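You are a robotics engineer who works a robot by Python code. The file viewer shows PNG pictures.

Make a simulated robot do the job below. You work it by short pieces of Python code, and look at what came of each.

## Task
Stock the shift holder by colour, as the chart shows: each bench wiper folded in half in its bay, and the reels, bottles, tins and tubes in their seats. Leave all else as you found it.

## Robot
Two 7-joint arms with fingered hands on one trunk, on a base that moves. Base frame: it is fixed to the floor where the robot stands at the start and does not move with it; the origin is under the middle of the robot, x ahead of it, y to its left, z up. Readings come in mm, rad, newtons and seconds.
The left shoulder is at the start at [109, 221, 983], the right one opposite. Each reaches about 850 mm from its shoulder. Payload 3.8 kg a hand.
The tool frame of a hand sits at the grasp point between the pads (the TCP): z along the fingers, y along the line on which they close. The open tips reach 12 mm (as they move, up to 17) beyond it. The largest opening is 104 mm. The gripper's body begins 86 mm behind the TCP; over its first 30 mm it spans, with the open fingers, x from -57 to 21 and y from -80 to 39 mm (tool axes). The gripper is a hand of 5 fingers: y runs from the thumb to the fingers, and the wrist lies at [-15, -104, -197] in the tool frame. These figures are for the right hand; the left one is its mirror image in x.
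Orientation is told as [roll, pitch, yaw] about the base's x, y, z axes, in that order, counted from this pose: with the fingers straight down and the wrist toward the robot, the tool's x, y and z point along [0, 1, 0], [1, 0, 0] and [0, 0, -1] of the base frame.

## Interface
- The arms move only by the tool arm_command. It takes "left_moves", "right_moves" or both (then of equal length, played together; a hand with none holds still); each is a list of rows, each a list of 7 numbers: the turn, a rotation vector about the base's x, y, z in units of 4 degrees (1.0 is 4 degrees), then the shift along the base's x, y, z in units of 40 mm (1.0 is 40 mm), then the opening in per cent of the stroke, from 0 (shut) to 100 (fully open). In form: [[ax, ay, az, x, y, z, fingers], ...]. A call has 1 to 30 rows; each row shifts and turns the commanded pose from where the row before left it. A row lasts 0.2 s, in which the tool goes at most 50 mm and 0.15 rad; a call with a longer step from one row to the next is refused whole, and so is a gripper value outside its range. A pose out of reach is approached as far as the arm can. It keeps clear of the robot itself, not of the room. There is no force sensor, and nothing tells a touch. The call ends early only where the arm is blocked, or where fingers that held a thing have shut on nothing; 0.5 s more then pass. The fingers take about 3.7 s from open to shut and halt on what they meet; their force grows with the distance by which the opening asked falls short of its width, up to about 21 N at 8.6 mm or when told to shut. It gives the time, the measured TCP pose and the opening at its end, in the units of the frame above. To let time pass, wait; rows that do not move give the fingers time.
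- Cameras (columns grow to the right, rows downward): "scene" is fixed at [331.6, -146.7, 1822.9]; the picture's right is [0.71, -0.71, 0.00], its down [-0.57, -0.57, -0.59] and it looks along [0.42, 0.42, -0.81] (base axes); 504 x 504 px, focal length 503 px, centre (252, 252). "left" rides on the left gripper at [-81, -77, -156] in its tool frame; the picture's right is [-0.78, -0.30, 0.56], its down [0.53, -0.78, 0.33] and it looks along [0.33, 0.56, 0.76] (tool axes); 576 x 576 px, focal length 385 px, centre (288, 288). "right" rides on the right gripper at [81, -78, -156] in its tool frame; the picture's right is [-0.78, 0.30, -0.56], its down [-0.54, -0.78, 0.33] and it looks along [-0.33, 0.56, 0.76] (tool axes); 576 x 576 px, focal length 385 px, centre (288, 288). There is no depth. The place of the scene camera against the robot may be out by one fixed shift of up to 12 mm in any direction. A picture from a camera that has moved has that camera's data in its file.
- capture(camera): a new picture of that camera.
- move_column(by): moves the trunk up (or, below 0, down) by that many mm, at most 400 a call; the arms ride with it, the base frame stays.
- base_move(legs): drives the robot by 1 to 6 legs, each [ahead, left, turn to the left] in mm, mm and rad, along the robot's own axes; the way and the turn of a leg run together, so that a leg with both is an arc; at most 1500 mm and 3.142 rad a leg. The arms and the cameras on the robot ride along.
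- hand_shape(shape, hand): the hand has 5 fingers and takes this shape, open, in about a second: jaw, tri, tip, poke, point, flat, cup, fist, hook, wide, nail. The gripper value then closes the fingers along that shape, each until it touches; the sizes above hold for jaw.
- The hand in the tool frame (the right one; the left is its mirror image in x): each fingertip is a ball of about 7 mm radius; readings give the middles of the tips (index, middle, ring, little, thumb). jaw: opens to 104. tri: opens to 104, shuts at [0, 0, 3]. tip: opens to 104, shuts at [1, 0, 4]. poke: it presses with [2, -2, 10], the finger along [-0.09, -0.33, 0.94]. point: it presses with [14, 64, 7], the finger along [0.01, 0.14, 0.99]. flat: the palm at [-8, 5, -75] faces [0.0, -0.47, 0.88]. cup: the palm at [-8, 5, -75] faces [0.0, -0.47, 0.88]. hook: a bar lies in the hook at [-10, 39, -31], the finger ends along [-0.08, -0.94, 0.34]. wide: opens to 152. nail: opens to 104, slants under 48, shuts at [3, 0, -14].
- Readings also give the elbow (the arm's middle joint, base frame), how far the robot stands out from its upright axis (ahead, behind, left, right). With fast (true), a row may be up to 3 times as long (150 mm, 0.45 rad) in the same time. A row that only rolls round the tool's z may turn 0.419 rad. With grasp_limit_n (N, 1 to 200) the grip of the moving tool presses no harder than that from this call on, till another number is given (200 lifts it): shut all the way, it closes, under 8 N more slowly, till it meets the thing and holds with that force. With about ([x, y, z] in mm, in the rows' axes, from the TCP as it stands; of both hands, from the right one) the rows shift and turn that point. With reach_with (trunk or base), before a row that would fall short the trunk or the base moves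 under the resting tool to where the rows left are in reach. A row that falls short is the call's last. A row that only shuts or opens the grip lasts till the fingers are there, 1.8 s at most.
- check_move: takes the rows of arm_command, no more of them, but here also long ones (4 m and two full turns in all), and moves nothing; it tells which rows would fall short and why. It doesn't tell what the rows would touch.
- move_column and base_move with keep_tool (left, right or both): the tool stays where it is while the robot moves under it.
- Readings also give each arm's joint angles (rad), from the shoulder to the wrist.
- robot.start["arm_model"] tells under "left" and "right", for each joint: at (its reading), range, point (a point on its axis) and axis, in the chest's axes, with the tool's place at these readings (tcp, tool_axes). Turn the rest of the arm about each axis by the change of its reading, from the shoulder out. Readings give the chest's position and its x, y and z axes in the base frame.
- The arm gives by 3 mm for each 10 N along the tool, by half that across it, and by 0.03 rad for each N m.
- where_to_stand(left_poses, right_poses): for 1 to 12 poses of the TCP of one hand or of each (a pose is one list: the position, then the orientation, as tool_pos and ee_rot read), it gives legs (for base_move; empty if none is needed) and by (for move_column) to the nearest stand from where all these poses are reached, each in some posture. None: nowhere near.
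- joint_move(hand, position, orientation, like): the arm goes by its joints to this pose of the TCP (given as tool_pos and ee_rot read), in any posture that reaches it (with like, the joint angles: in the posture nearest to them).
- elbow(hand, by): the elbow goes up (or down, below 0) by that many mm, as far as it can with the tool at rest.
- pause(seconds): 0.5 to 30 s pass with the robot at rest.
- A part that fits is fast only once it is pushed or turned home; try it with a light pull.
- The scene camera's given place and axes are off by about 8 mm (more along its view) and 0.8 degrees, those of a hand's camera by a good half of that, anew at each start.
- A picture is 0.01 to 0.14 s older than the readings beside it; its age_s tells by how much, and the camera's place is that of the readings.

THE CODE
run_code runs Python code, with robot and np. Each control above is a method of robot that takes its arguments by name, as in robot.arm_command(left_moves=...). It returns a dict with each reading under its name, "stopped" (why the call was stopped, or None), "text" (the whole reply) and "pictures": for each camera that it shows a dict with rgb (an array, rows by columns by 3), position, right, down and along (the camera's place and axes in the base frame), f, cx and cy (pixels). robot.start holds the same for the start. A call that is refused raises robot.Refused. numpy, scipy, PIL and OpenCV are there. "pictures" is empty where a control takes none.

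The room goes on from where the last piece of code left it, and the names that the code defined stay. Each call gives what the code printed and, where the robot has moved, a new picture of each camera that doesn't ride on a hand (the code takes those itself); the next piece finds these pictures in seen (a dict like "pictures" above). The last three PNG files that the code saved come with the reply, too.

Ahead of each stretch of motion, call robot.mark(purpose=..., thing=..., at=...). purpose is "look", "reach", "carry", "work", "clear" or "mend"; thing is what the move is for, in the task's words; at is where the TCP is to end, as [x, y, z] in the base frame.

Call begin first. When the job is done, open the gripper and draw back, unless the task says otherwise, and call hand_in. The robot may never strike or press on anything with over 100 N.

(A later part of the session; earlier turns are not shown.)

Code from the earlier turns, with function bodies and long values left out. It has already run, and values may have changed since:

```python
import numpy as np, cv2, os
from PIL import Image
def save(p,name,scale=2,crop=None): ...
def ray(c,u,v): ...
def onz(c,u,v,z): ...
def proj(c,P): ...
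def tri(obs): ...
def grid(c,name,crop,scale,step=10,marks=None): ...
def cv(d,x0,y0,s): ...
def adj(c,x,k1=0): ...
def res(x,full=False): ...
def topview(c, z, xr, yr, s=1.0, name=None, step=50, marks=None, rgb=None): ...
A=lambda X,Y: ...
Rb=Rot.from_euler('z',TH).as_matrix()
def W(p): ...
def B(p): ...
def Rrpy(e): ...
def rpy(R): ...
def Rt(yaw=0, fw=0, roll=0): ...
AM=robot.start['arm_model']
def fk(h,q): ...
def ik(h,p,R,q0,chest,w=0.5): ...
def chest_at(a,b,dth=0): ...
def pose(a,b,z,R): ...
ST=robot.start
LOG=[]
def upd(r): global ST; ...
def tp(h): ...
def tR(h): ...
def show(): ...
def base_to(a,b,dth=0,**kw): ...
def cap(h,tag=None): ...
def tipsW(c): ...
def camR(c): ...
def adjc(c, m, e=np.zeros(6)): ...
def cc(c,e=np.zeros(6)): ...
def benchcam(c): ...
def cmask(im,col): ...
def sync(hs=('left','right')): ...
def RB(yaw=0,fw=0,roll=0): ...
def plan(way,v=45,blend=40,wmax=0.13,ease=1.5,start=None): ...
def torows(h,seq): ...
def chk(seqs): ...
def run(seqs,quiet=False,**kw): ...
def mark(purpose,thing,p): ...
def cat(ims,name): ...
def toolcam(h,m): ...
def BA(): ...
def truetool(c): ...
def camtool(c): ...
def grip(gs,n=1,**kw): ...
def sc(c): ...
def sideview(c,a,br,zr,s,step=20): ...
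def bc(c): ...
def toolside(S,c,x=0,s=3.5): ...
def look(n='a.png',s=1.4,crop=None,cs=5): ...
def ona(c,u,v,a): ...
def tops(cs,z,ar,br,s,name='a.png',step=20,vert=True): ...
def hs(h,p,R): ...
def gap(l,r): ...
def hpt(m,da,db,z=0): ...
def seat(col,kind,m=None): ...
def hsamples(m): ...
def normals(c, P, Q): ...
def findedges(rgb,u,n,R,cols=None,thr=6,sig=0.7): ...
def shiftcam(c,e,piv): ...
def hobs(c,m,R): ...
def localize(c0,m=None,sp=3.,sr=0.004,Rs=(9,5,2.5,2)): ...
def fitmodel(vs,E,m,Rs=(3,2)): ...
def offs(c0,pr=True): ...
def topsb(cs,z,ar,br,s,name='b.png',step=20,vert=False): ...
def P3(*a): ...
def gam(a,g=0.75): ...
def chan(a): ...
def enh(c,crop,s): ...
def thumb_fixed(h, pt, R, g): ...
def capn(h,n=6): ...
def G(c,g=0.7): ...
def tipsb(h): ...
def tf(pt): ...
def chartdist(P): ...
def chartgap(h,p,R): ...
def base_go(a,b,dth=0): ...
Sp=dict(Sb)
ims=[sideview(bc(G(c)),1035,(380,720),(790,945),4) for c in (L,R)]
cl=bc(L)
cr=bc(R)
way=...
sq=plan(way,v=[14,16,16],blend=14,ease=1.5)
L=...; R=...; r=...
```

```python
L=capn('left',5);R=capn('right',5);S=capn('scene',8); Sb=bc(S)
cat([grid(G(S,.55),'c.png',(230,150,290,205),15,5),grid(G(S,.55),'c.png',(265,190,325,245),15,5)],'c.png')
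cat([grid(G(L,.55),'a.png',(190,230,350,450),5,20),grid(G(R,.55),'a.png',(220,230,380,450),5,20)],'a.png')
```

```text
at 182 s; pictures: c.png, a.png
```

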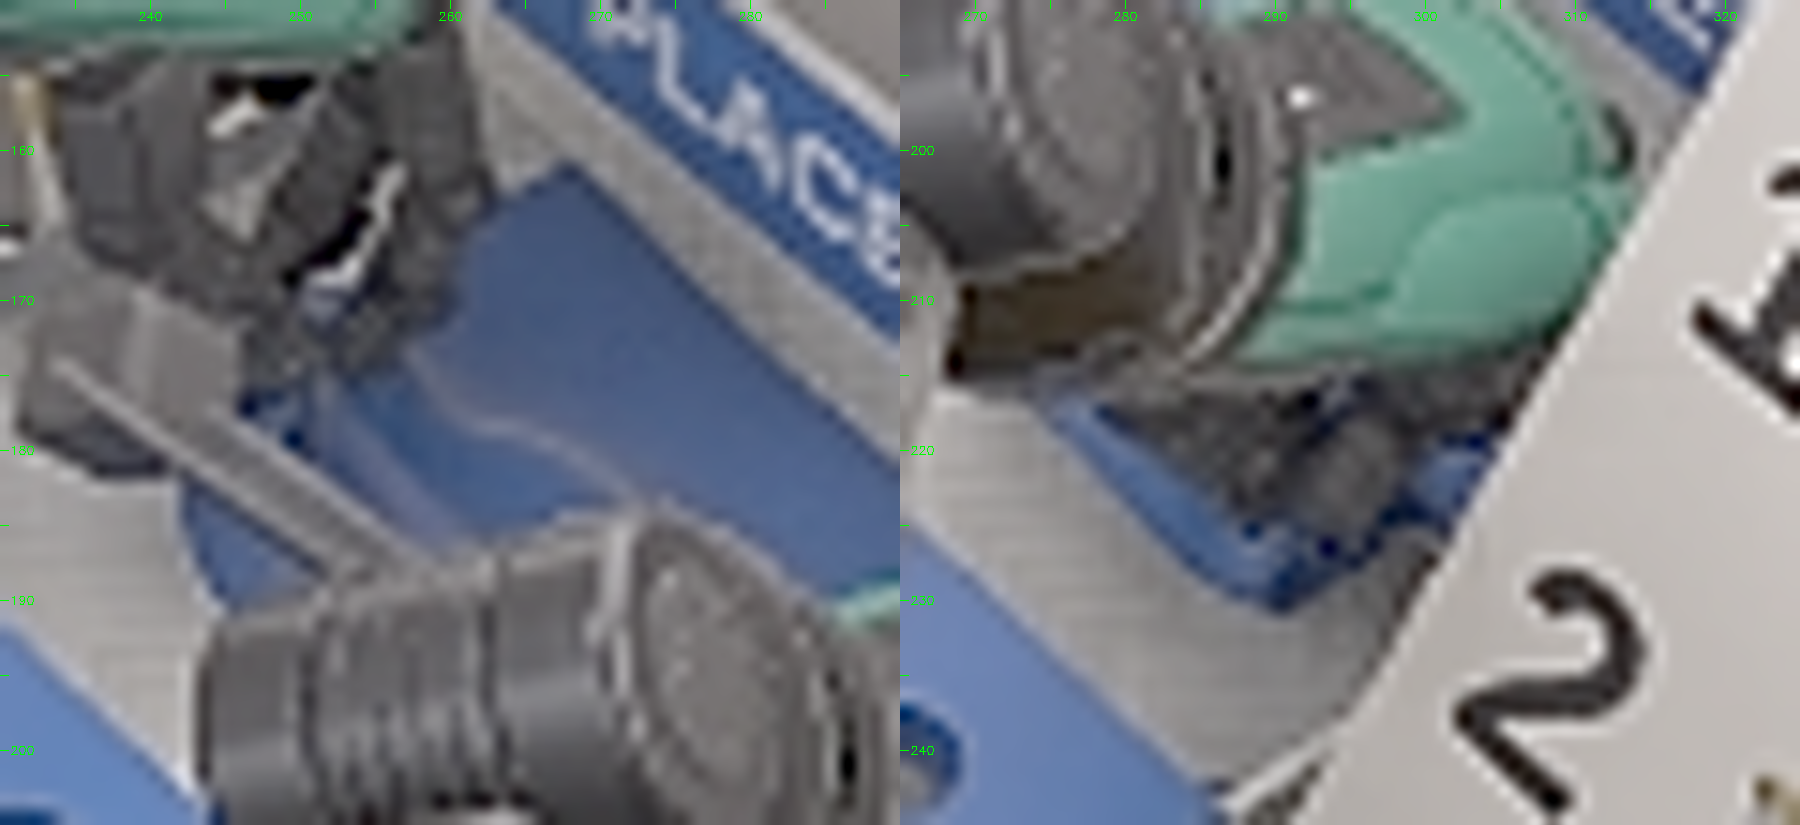

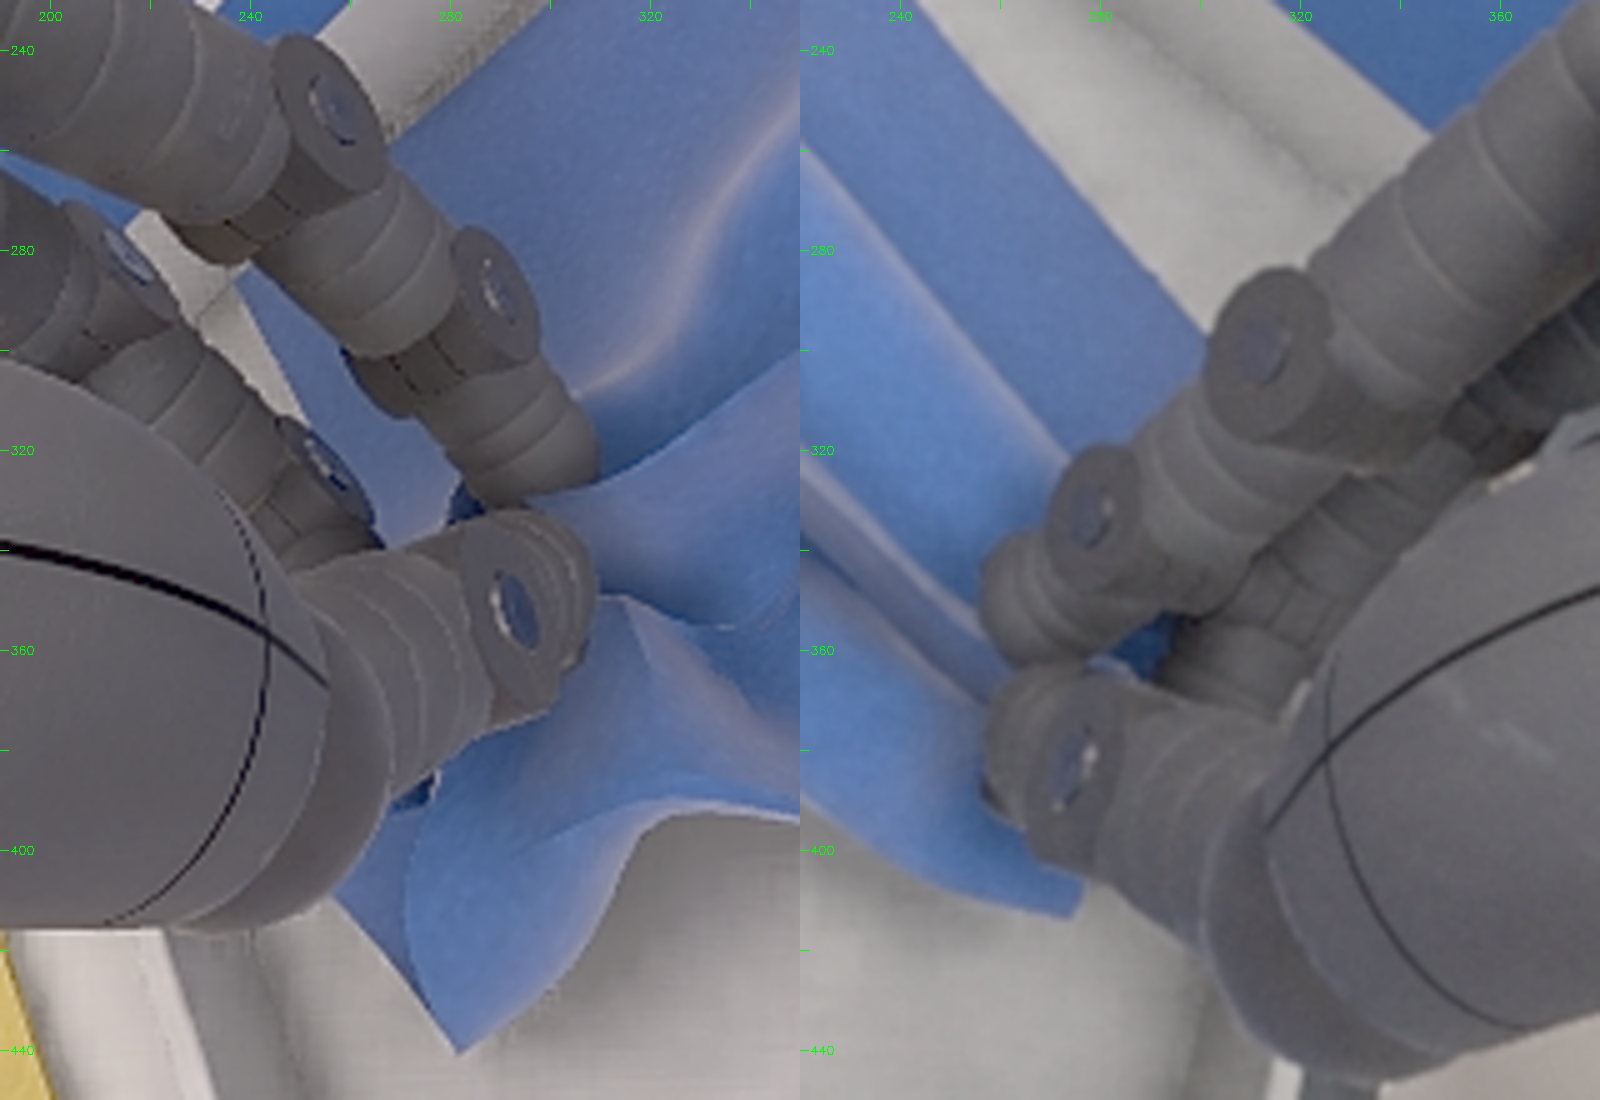

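```python
way={'left':[((990,626,900),RB(-12,16,0),0),((1034,624,936),RB(-12,30,0),0),((1042,624,916),RB(-12,37,0),0),((1042,624,888),RB(-12,38,0),0)],
     'right':[((980,437,900),RB(3,16,0),0),((1034,436,940),RB(2,30,0),0),((1045,436,922),RB(2,37,0),0),((1045,436,896),RB(2,38,0),0)]}
sq=plan(way,v=[30,30,18,12],blend=[20,10,8,8],ease=1.5)
print(len(sq['left']),[gap((l[0],l[1]),(r[0],r[1]))[0] for l,r in zip(sq['left'],sq['right'])])
print([chartgap('right',s[0],s[1])[0] for s in sq['right']])
r=chk(sq)
ch=(np.array(ST['chest position']),np.array(ST['chest axes']).T); q=np.array(ST['right_joint angles'])
for s in sq['right'][::3]+[sq['right'][-1]]:
    q,e,el=ik('right',W(s[0]),Rb@s[1],q,ch); print(B(el).round(),round(e,1))
```

```text
10 [np.float64(20.3), np.float64(22.3), np.float64(24.5), np.float64(26.7), np.float64(28.7), np.float64(31.1), np.float64(33.1), np.float64(33.4), np.float64(33.6), np.float64(33.7)]
[15.6, 16.9, 18.6, 17.6, 15.0, 12.5, 12.3, 13.2, 14.4, 15.0]
10 rows: every row is in reach
left fingertips at the last pose, as now bent (base frame): [[1110.0, 501.0, 893.0], [1108.0, 525.0, 888.0], [1067.0, 551.0, 937.0], [1067.0, 563.0, 940.0], [1101.0, 510.0, 887.0]]
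right fingertips at the last pose, as now bent (base frame): [[1085.0, 335.0, 893.0], [1078.0, 316.0, 892.0], [1040.0, 304.0, 945.0], [1034.0, 292.0, 948.0], [1075.0, 329.0, 886.0]]
[ 550.  232. 1015.] 0.0
[ 551.  243. 1031.] 0.0
[ 556.  253. 1007.] 0.0
[557. 250. 993.] 0.0
[557. 250. 993.] 0.0
at 182 s; pictures: scene
```

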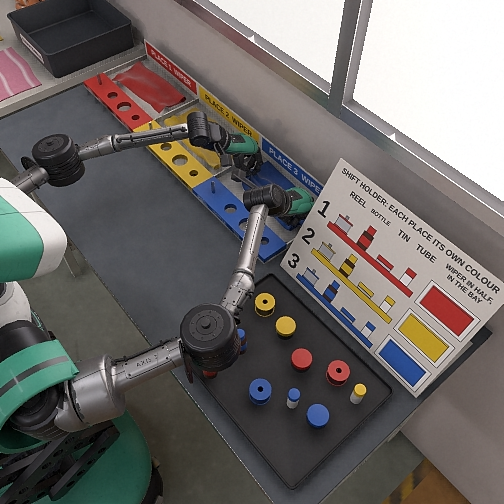

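```python
P,e=tri([(Sp,27.5,208.5),(Sb,177,407.5)]); print(P.round(),e,B(LOG[-3]['right_elbow']).round(),LOG[-3]['time'])
if B(LOG[-3]['right_elbow'])[2]-P[2]<100:
    mark('mend','blue bench wiper',(1045,436,896))
    r=run(sq)
    for h in('left','right'): print(ST[h+'_fingertips'])
    L,R,S=look('a.png',1.4,(140,100,380,420),4); show()
    ims=[sideview(bc(G(c)),1040,(380,720),(790,925),4) for c in (L,R)]
    Image.fromarray(np.vstack(ims)).save('b.png')
```

```text
[ 431.  155. 1045.] [array([-1. ,  0.6]), array([ 1.2, -1. ])] [ 499.  176. 1099.] 174.2
NOTE ["left joints allow a turn about the tool's z of: [0.175, -1.047]", "right joints allow a turn about the tool's z of: [0.873, -0.349]"]
left at [1041.95  624.68  888.5 ] err [-0.05  0.68  0.5 ] rot [0.13 0.16 0.02] w 3.0 t 184.6
right at [1044.44  436.43  896.1 ] err [-0.56  0.43  0.1 ] rot [-0.09  0.01  0.09] w 0.0 t 184.6
[[-9.7, 12.0, 3.2], [12.4, 2.8, 2.5], [24.9, -3.9, -65.6], [36.8, -4.6, -71.4], [-2.4, 0.5, 1.5]]
[[8.7, -2.4, 2.8], [-10.1, -7.2, -0.3], [-25.2, -4.1, -65.3], [-36.9, -5.7, -70.2], [2.8, -13.9, 1.2]]
t 184.6 base [163.26 546.13] 0.15
left [1041.95  624.68  888.5 ] [  0.11 -37.82 -12.05] w 3.0 q [ 1.84  0.35 -1.36  0.95  0.59 -0.51  0.83] el [555. 836. 958.]
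right [1044.44  436.43  896.1 ] [ -0.11 -37.99   2.16] w 0.0 q [ 2.01  0.34 -1.71  0.97 -2.62  0.61 -1.88] el [556. 249. 999.]
at 185 s; pictures: scene, a.png, c.png, b.png
```

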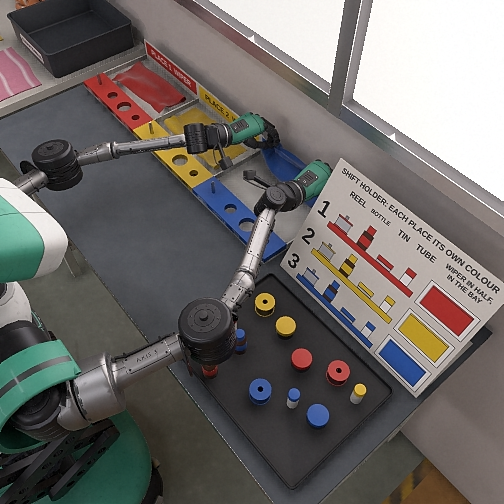

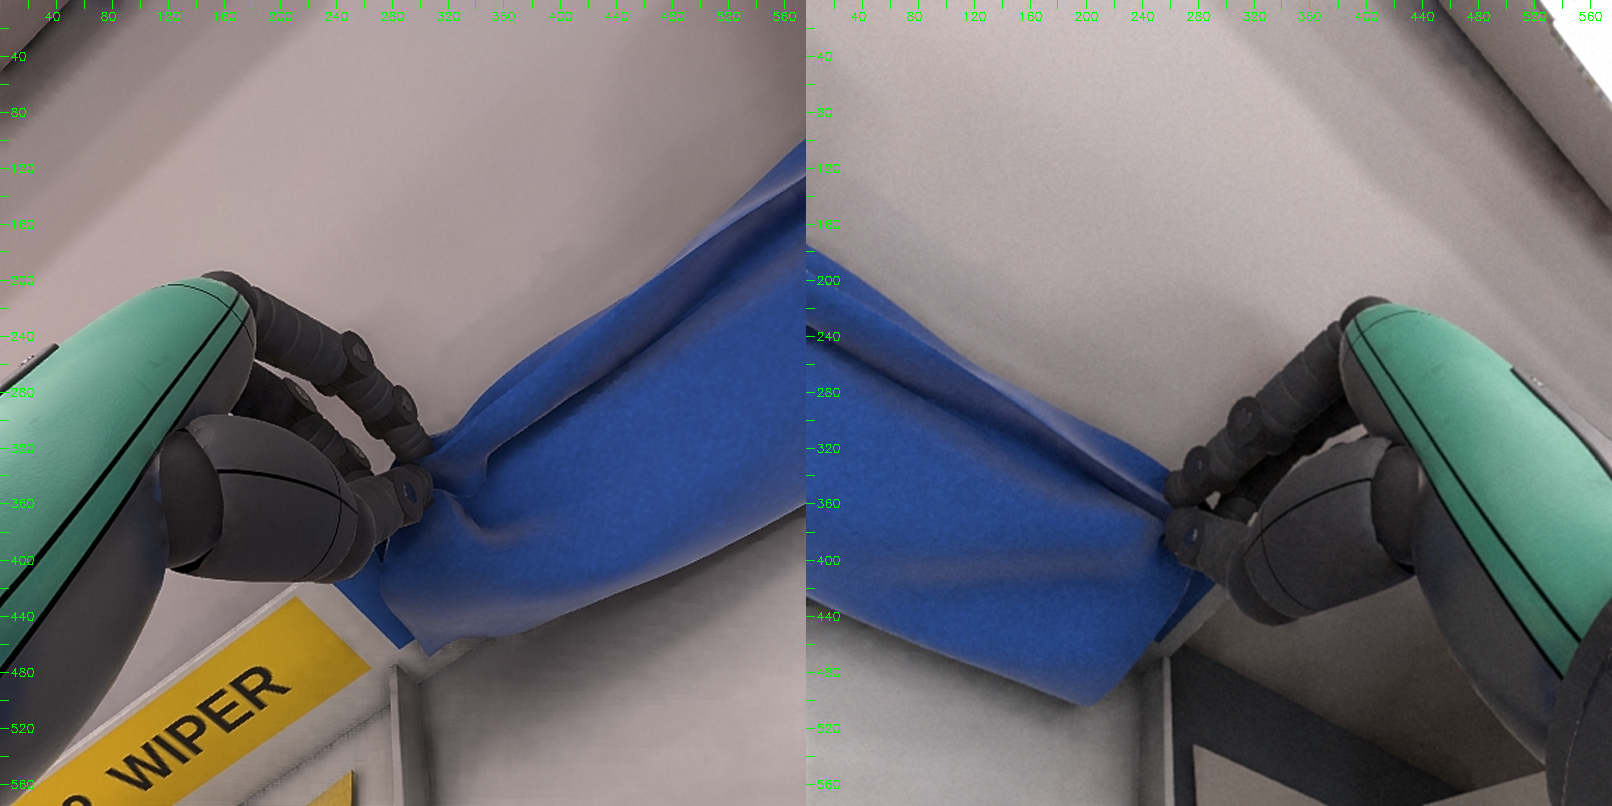

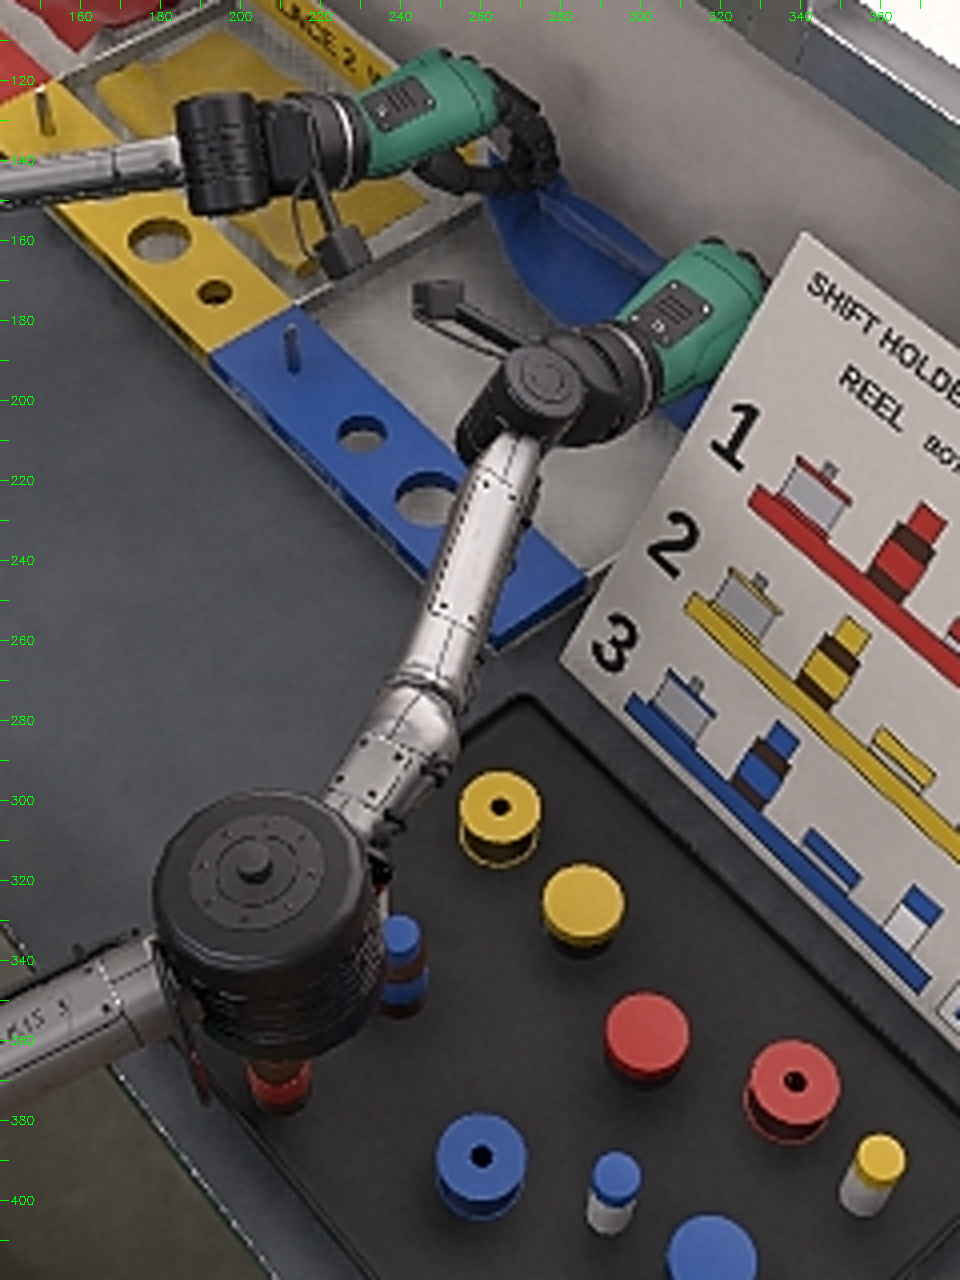

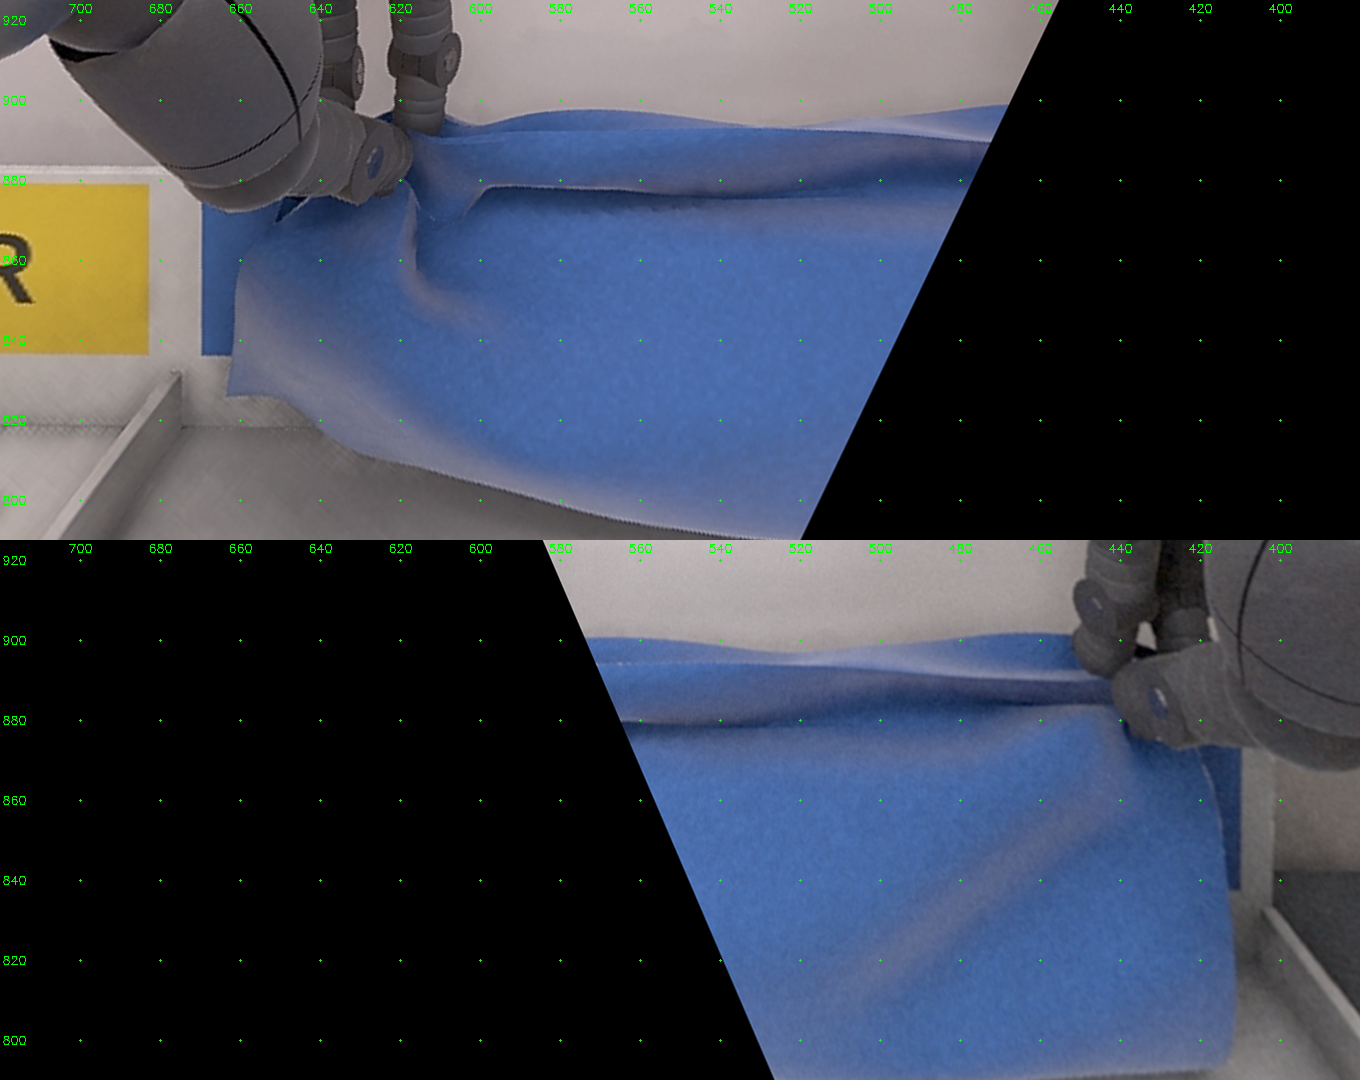

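```python
w1={'left':[((1035,624,876),RB(-12,38,0),0),((1032,624,866),RB(-12,37,0),0)],
    'right':[((1040,436,892),RB(2,37,0),0),((1032,436,886),RB(2,35,0),0)]}
s1=plan(w1,v=9,blend=4,ease=1); st={h:list(s1[h][-1]) for h in s1}
w2={'left':[((1000,625,856),RB(-12,24,0),0),((966,626,833),RB(-12,6,0),0)],
    'right':[((990,437,868),RB(3,21,0),0),((958,437,834),RB(3,6,0),0)]}
s2=plan(w2,v=15,blend=14,ease=1,start=st)
sq={h:s1[h]+s2[h] for h in s1}
print(len(sq['left']),[gap((l[0],l[1]),(r[0],r[1]))[0] for l,r in zip(sq['left'],sq['right'])])
print([chartgap('right',s[0],s[1])[0] for s in sq['right']])
r=chk(sq)
if 'every row is in reach' in r['text']:
    mark('work','blue bench wiper',(958,437,834))
    r=run(sq)
    for h in('left','right'): print(ST[h+'_fingertips'])
    L,R,S=look('a.png',1.4,(180,100,380,300),6)
    tops([G(L),G(R)],808,(880,1070),(380,710),4,'b.png')
```

```text
12 [np.float64(34.2), np.float64(35.7), np.float64(36.5), np.float64(36.9), np.float64(36.2), np.float64(34.6), np.float64(33.0), np.float64(30.6), np.float64(27.4), np.float64(24.0), np.float64(20.6), np.float64(19.0)]
[14.8, 14.4, 13.8, 13.5, 12.9, 12.4, 12.4, 12.9, 13.3, 13.5, 13.8, 14.0]
12 rows: every row is in reach
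left fingertips at the last pose, as now bent (base frame): [[1035.0, 510.0, 831.0], [1033.0, 534.0, 831.0], [1023.0, 550.0, 898.0], [1025.0, 562.0, 903.0], [1026.0, 520.0, 832.0]]
right fingertips at the last pose, as now bent (base frame): [[997.0, 345.0, 831.0], [991.0, 326.0, 834.0], [986.0, 311.0, 899.0], [983.0, 300.0, 903.0], [984.0, 339.0, 831.0]]
NOTE ["left joints allow a turn about the tool's z of: [0.698, -0.873]", "right joints allow a turn about the tool's z of: [0.873, -0.349]"]
left at [965.22 626.76 832.9 ] err [-0.78  0.76 -0.1 ] rot [-0.09  0.12 -0.06] w 3.0 t 188.0
right at [957.34 437.73 833.3 ] err [-0.66  0.73 -0.7 ] rot [-0.    0.1  -0.21] w 0.0 t 188.0
[[-9.7, 12.0, 3.2], [12.4, 2.8, 2.5], [24.9, -3.9, -65.6], [36.8, -4.6, -71.4], [-2.4, 0.5, 1.5]]
[[9.2, -1.2, 3.6], [-10.3, -7.7, 0.5], [-25.2, -4.1, -65.3], [-36.9, -5.7, -70.2], [2.6, -13.0, 2.0]]
at 188 s; pictures: scene, a.png, c.png, b.png
```

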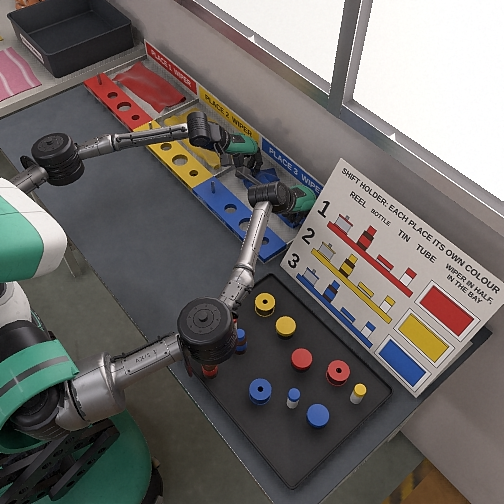

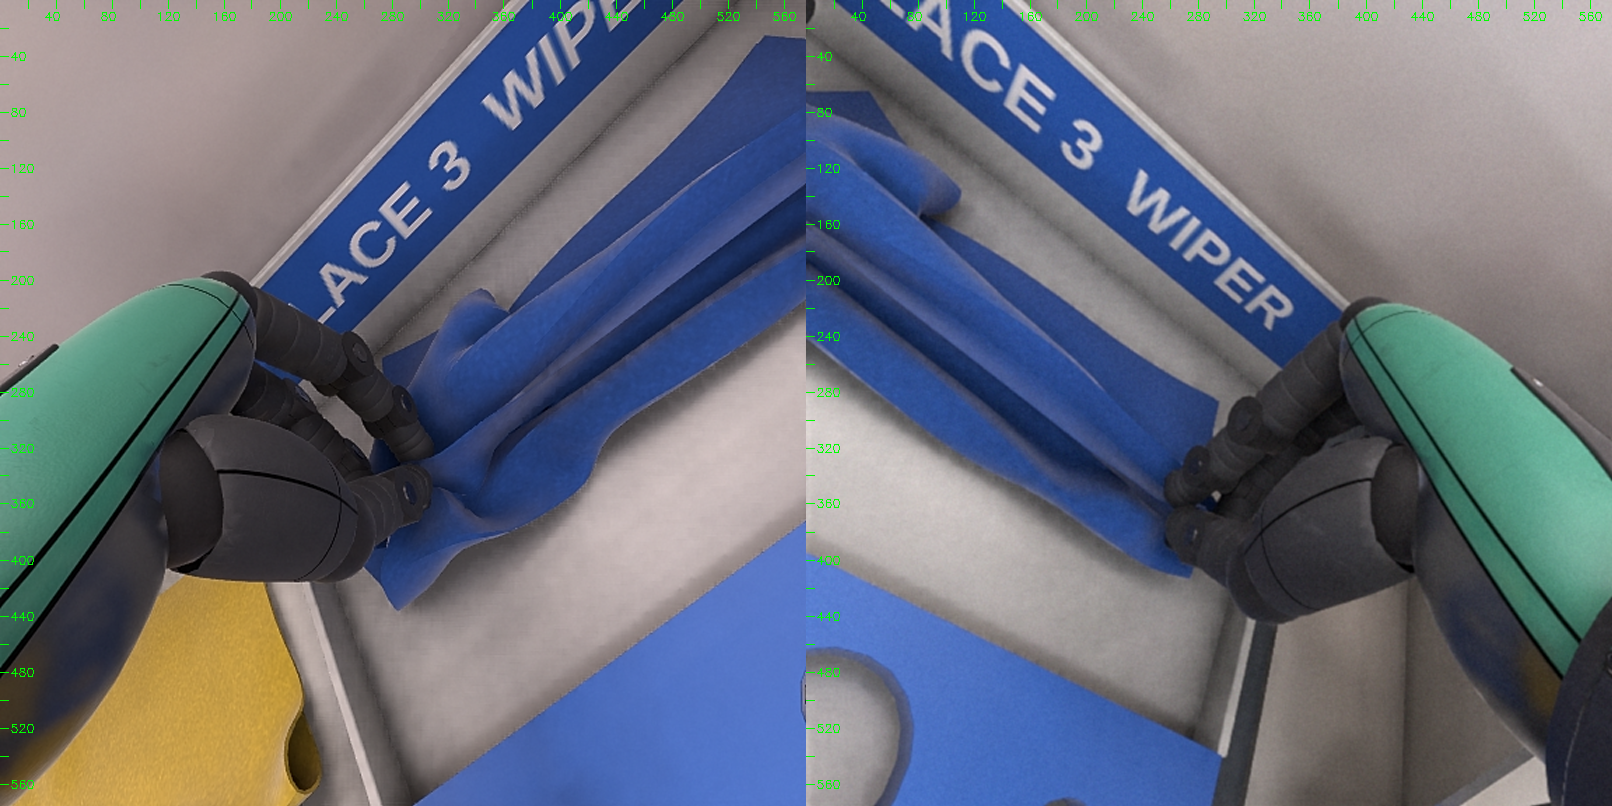

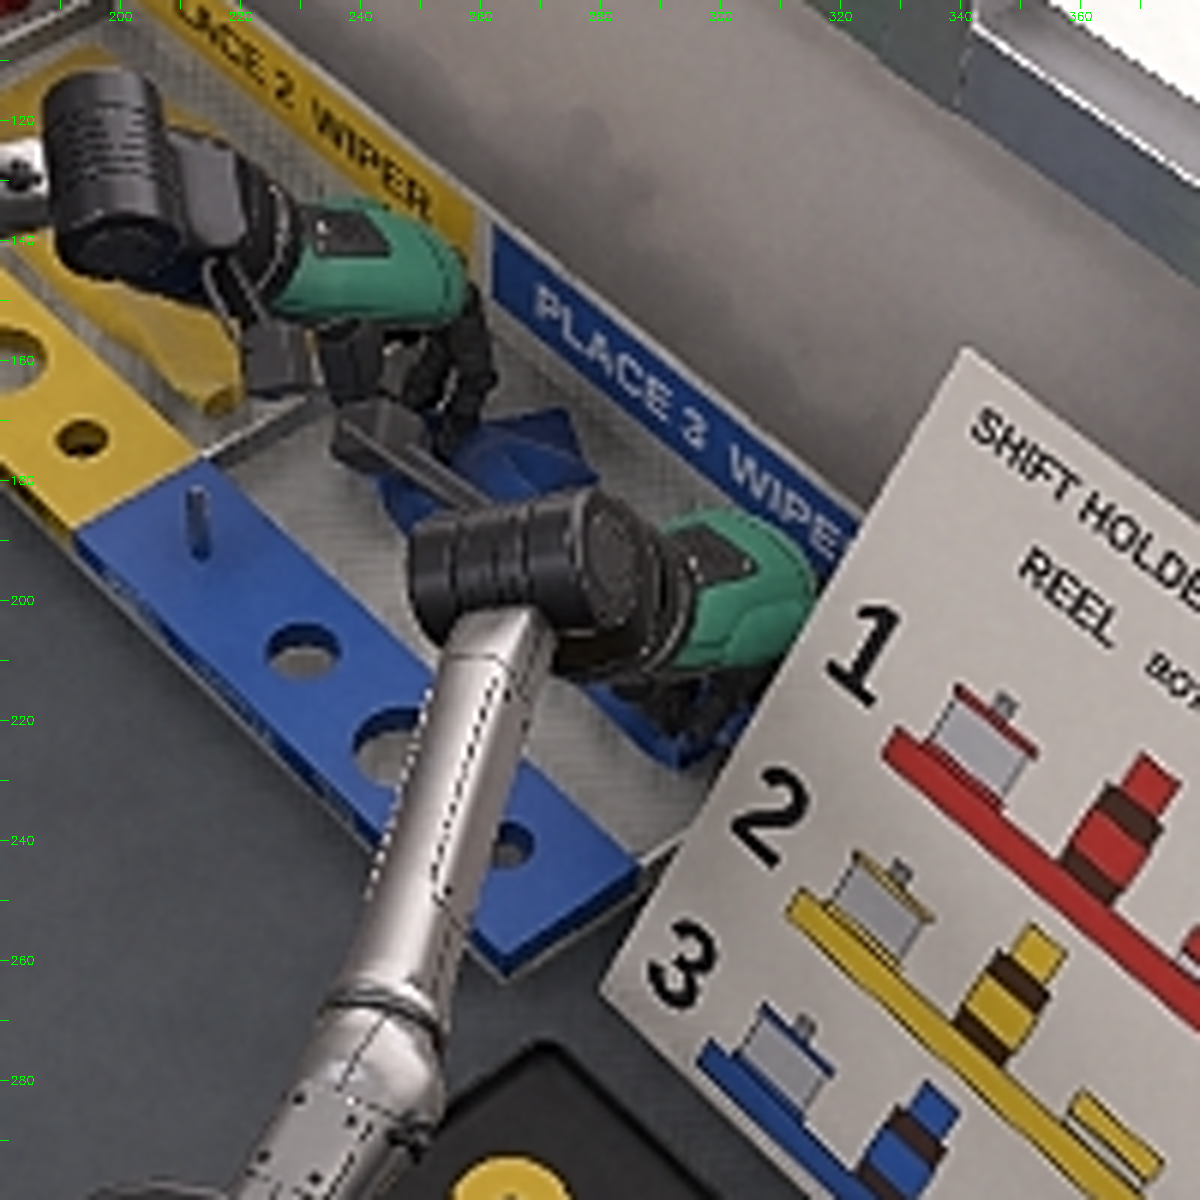

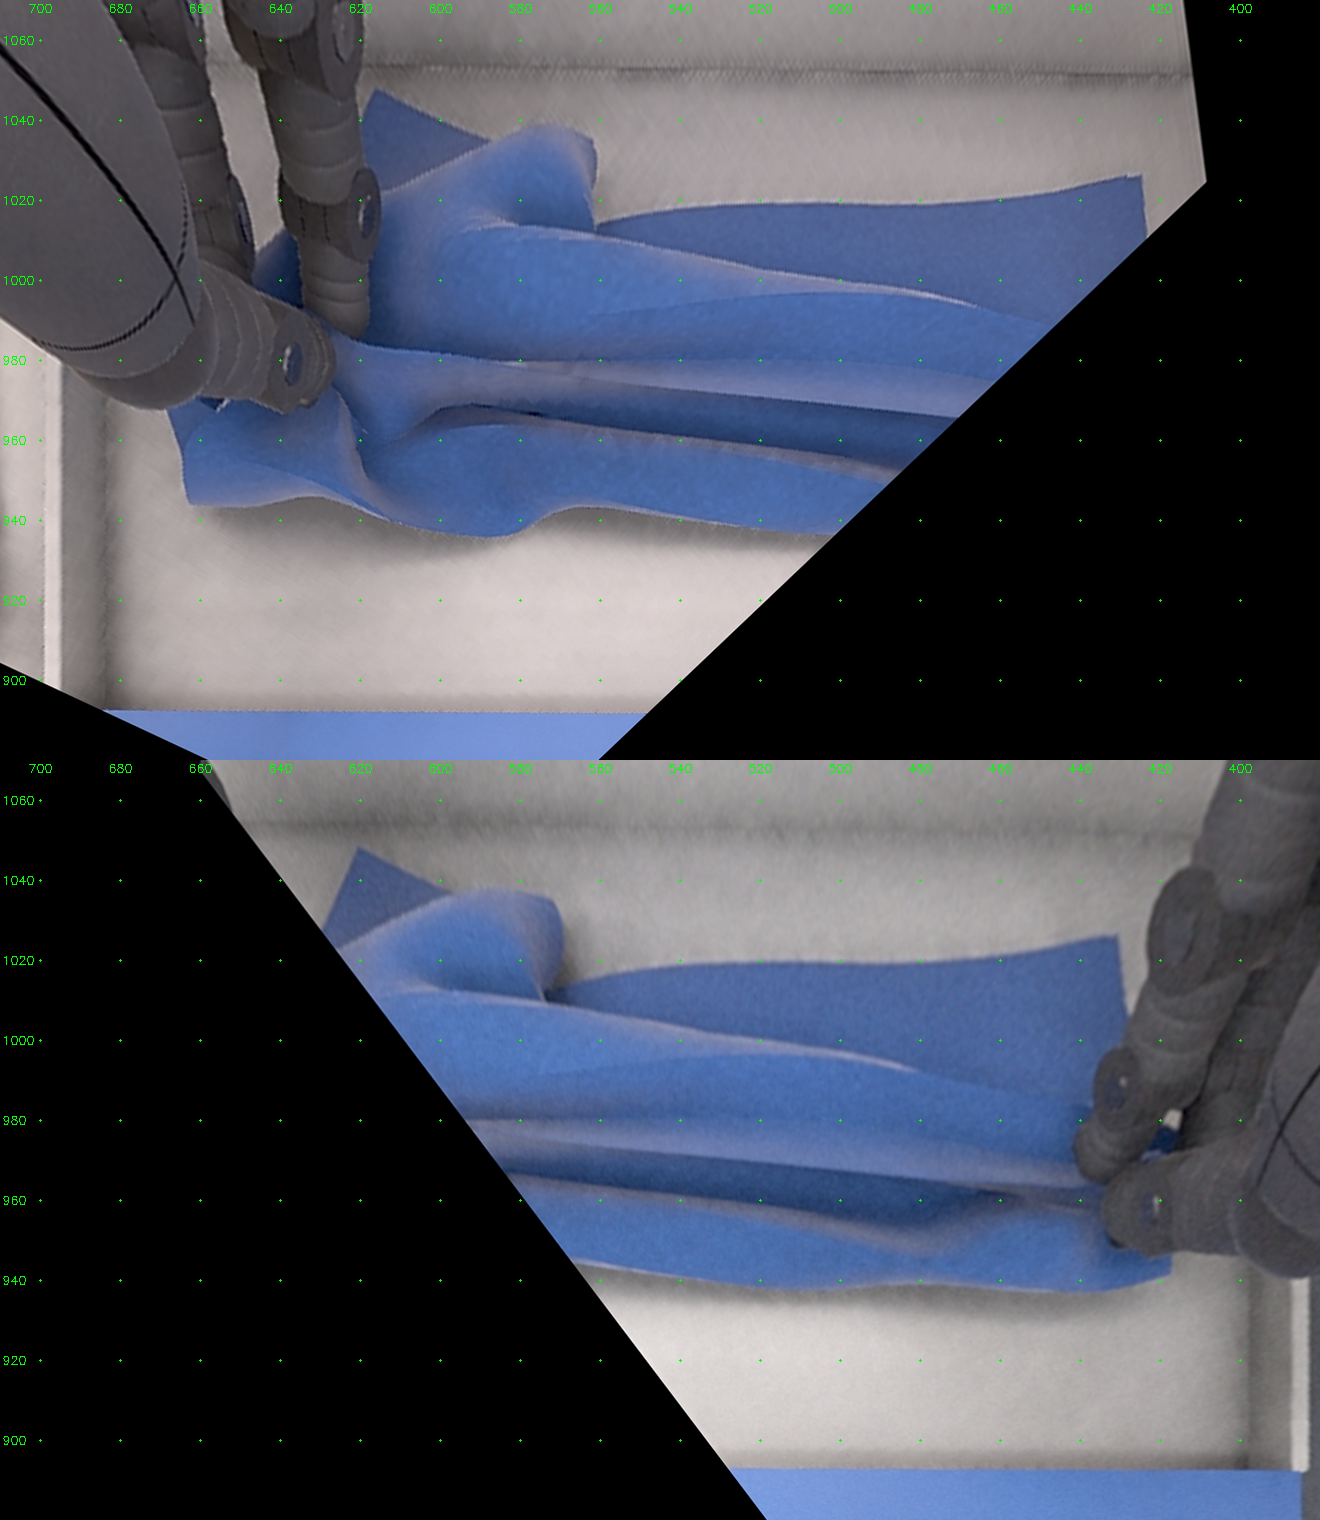

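```python
way={'left':[((985,628,900),RB(-12,14,0),0),((960,645,985),RB(-11,18,0),0),((800,720,990),RB(-9,26,0),0),((660,745,940),RB(-8,33,0),0)],
     'right':[((978,440,900),RB(4,14,0),0),((958,456,985),RB(5,18,0),0),((800,531,990),RB(6,26,0),0),((660,556,940),RB(7,33,0),0)]}
s1=plan(way,v=[30,36,45,40],blend=[20,30,50,10],ease=1.5); st={h:list(s1[h][-1]) for h in s1}
w2={'left':[((674,745,872),RB(-8,35,0),0),((740,745,832),RB(-8,35,0),0)],
    'right':[((690,556,885),RB(7,35,0),0),((762,557,832),RB(7,35,0),0)]}
s2=plan(w2,v=[22,16],blend=15,ease=1.5,start=st)
sq={h:s1[h]+s2[h] for h in s1}
print(len(s1['left']),len(sq['left']),min(gap((l[0],l[1]),(r[0],r[1]))[0] for l,r in zip(sq['left'],sq['right'])))
print([chartgap('right',s[0],s[1])[0] for s in sq['right']][:8]); print([(round(s[0][0]),round(s[0][2])) for s in sq['left']])
r=chk(sq)
ch=(np.array(ST['chest position']),np.array(ST['chest axes']).T)
def armpts(h,q,ch): return np.array([B(ch[0]+ch[1]@p) for p in fk(h,q)[2]])
for h in ('right','left'):
    q=np.array(ST[h+'_joint angles'])
    for i,s in enumerate(sq[h]):
        q,e,el=ik(h,W(s[0]),Rb@s[1],q,ch)
        if i%3==0 or i==len(sq[h])-1: P=armpts(h,q,ch); print(h,i,P[3].round(),P[5].round(),round(e,1),q.round(2))
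print(np.round(AM['right']['range'],2))
```

```text
14 25 19.9
[14.4, 16.6, 22.0, 27.1, 40.0, 71.2, 110.0, 148.0]
[(969, 842), (976, 868), (982, 898), (976, 931), (966, 964), (938, 985), (898, 987), (858, 988), (818, 988), (779, 981), (742, 969), (706, 956), (672, 944), (660, 940), (661, 933), (665, 916), (669, 896), (674, 877), (684, 866), (694, 860), (705, 853), (716, 847), (727, 840), (736, 834), (740, 832)]
25 rows: left hand would fall short: row 13, 14, 16 (row 13: joint 4 at its end (1 is at the shoulder); short by 24.0 mm and 0.017 rad; another posture of the arm reaches the last pose; with reach_with the robot looks for a place from which the rows are in reach)
left fingertips at the last pose, as now bent (base frame): [[823.0, 653.0, 836.0], [820.0, 677.0, 831.0], [779.0, 699.0, 883.0], [778.0, 712.0, 887.0], [814.0, 662.0, 831.0]]
right fingertips at the last pose, as now bent (base frame): [[816.0, 484.0, 829.0], [809.0, 465.0, 828.0], [775.0, 449.0, 883.0], [771.0, 437.0, 886.0], [806.0, 478.0, 823.0]]
right 0 [ 553.  243. 1015.] [ 834.  415. 1026.] 0.0 [ 2.06  0.36 -1.67  1.01 -1.92  0.97 -2.41]
right 3 [ 547.  240. 1045.] [ 819.  419. 1093.] 0.0 [ 2.17  0.38 -1.64  1.04 -1.96  0.96 -2.4 ]
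right 6 [ 525.  204. 1074.] [ 730.  454. 1133.] 0.0 [ 2.29  0.51 -1.62  1.46 -2.09  1.1  -2.12]
right 9 [ 510.  183. 1085.] [ 599.  499. 1109.] 0.0 [ 2.35  0.59 -1.62  1.96 -2.27  1.32 -1.74]
right 12 [ 512.  189. 1087.] [ 481.  516. 1055.] 0.0 [ 2.36  0.56 -1.64  2.35 -2.41  1.58 -1.43]
right 15 [ 519.  195. 1078.] [ 478.  517. 1026.] 0.0 [ 2.32  0.54 -1.7   2.37 -2.5   1.59 -1.37]
right 18 [ 528.  198. 1056.] [505. 517. 979.] 0.0 [ 2.25  0.53 -1.83  2.31 -2.69  1.53 -1.32]
right 21 [ 533.  201. 1042.] [540. 518. 953.] 0.0 [ 2.2   0.51 -1.89  2.2  -2.77  1.44 -1.32]
right 24 [ 537.  205. 1031.] [567. 518. 934.] 0.0 [ 2.16  0.5  -1.92  2.11 -2.82  1.37 -1.31]
left 0 [559. 824. 986.] [ 847.  668. 1025.] 0.0 [ 1.93  0.31 -1.41  0.9   1.16 -0.99  0.45]
left 3 [ 553.  841. 1014.] [ 829.  680. 1093.] 0.0 [ 2.03  0.37 -1.37  0.99  1.12 -0.99  0.49]
left 6 [ 509.  931. 1022.] [ 735.  719. 1133.] 0.0 [ 2.08  0.71 -1.33  1.53  1.04 -1.1   0.72]
left 9 [ 415. 1017. 1005.] [ 601.  766. 1109.] 0.0 [ 2.04  1.15 -1.28  2.13  0.96 -1.13  0.94]
left 12 [ 326. 1051.  987.] [ 510.  790. 1072.] 27.1 [ 1.76  1.48 -1.03  2.49  0.92 -1.08  1.03]
left 15 [ 317. 1052.  982.] [ 518.  798. 1043.] 43.5 [ 1.57  1.51 -0.95  2.49  0.83 -0.98  1.06]
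left 18 [ 316. 1052.  969.] [525. 798. 974.] 34.6 [ 1.28  1.51 -0.94  2.49  0.44 -0.87  1.24]
left 21 [ 325. 1050.  956.] [525. 788. 948.] 3.3 [ 1.19  1.46 -0.95  2.49  0.26 -0.9   1.33]
left 24 [ 340. 1045.  940.] [545. 788. 934.] 0.0 [ 1.18  1.39 -0.97  2.41  0.22 -0.89  1.31]
[[-1.15  2.97]
 [-0.4   2.57]
 [-2.57  2.57]
 [ 0.03  2.51]
 [-2.86  2.86]
 [-2.01  2.01]
 [-3.    3.  ]]
at 188 s; pictures: scene
```

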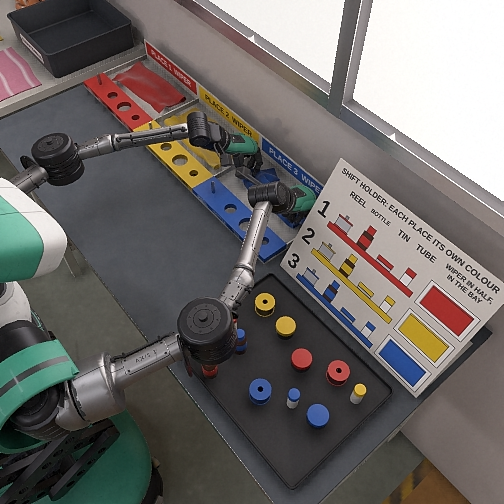

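```python
way={'left':[((985,628,900),RB(-12,14,0),0),((960,640,985),RB(-11,18,0),0),((815,680,992),RB(-9,22,0),0),((715,692,945),RB(-8,26,0),0)],
     'right':[((978,440,900),RB(4,14,0),0),((958,451,985),RB(5,18,0),0),((812,491,992),RB(6,22,0),0),((708,503,945),RB(7,26,0),0)]}
s1=plan(way,v=[30,36,45,40],blend=[20,30,40,10],ease=1.5); st={h:list(s1[h][-1]) for h in s1}
w2={'left':[((731,692,872),RB(-8,33,0),0),((788,692,832),RB(-8,37,0),0)],
    'right':[((742,503,888),RB(7,33,0),0),((808,504,838),RB(7,37,0),0)]}
s2=plan(w2,v=[22,16],blend=15,ease=1.5,start=st)
sq={h:s1[h]+s2[h] for h in s1}
print(len(s1['left']),len(sq['left']),min(gap((l[0],l[1]),(r[0],r[1]))[0] for l,r in zip(sq['left'],sq['right'])))
print(min([chartgap('right',s[0],s[1])[0] for s in sq['right']])); print([(round(s[0][0]),round(s[0][2])) for s in sq['left']])
r=chk(sq)
if 'every row is in reach' in r['text']:
    mark('mend','blue bench wiper',(708,503,945))
    r=run(s1)
    for h in('left','right'): print(ST[h+'_fingertips'])
    L,R,S=look('a.png',1.4,(100,120,300,320),6); show()
```

```text
13 23 19.9
14.4
[(969, 842), (976, 867), (982, 895), (977, 926), (968, 958), (945, 984), (905, 988), (865, 990), (825, 989), (789, 979), (756, 964), (726, 950), (715, 945), (717, 938), (721, 918), (726, 897), (731, 876), (741, 865), (752, 857), (763, 849), (774, 842), (784, 835), (788, 832)]
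23 rows: every row is in reach
left fingertips at the last pose, as now bent (base frame): [[865.0, 596.0, 837.0], [862.0, 619.0, 832.0], [820.0, 642.0, 882.0], [819.0, 654.0, 885.0], [856.0, 604.0, 831.0]]
right fingertips at the last pose, as now bent (base frame): [[857.0, 427.0, 835.0], [850.0, 408.0, 834.0], [814.0, 392.0, 888.0], [809.0, 380.0, 891.0], [847.0, 421.0, 829.0]]
NOTE ["left joints allow a turn about the tool's z of: [4.014, -1.92]", "right joints allow a turn about the tool's z of: [5.061, -0.873]"]
left at [714.48 692.36 944.9 ] err [-0.52  0.36 -0.1 ] rot [ 0.1  -0.03  0.01] w 3.0 t 191.1
right at [707.6  503.43 945.2 ] err [-0.4   0.43  0.2 ] rot [ 0.   -0.01  0.14] w 0.0 t 191.1
[[-9.7, 12.0, 3.2], [12.4, 2.8, 2.5], [24.9, -3.9, -65.6], [36.8, -4.6, -71.4], [-2.4, 0.5, 1.5]]
[[9.2, -1.2, 3.6], [-10.3, -7.7, 0.5], [-25.2, -4.1, -65.3], [-36.9, -5.7, -70.2], [2.6, -13.0, 2.0]]
t 191.1 base [163.26 546.13] 0.15
left [714.48 692.36 944.9 ] [  0.11 -26.01  -8.04] w 3.0 q [ 2.02  1.2  -1.3   2.39  0.88 -1.26  1.15] el [ 404. 1023.  999.]
right [707.6  503.43 945.2 ] [  0.   -26.01   7.14] w 0.0 q [ 2.39  0.76 -1.66  2.29 -2.27  1.38 -1.62] el [ 482.  141. 1080.]
at 192 s; pictures: scene, a.png, c.png
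```

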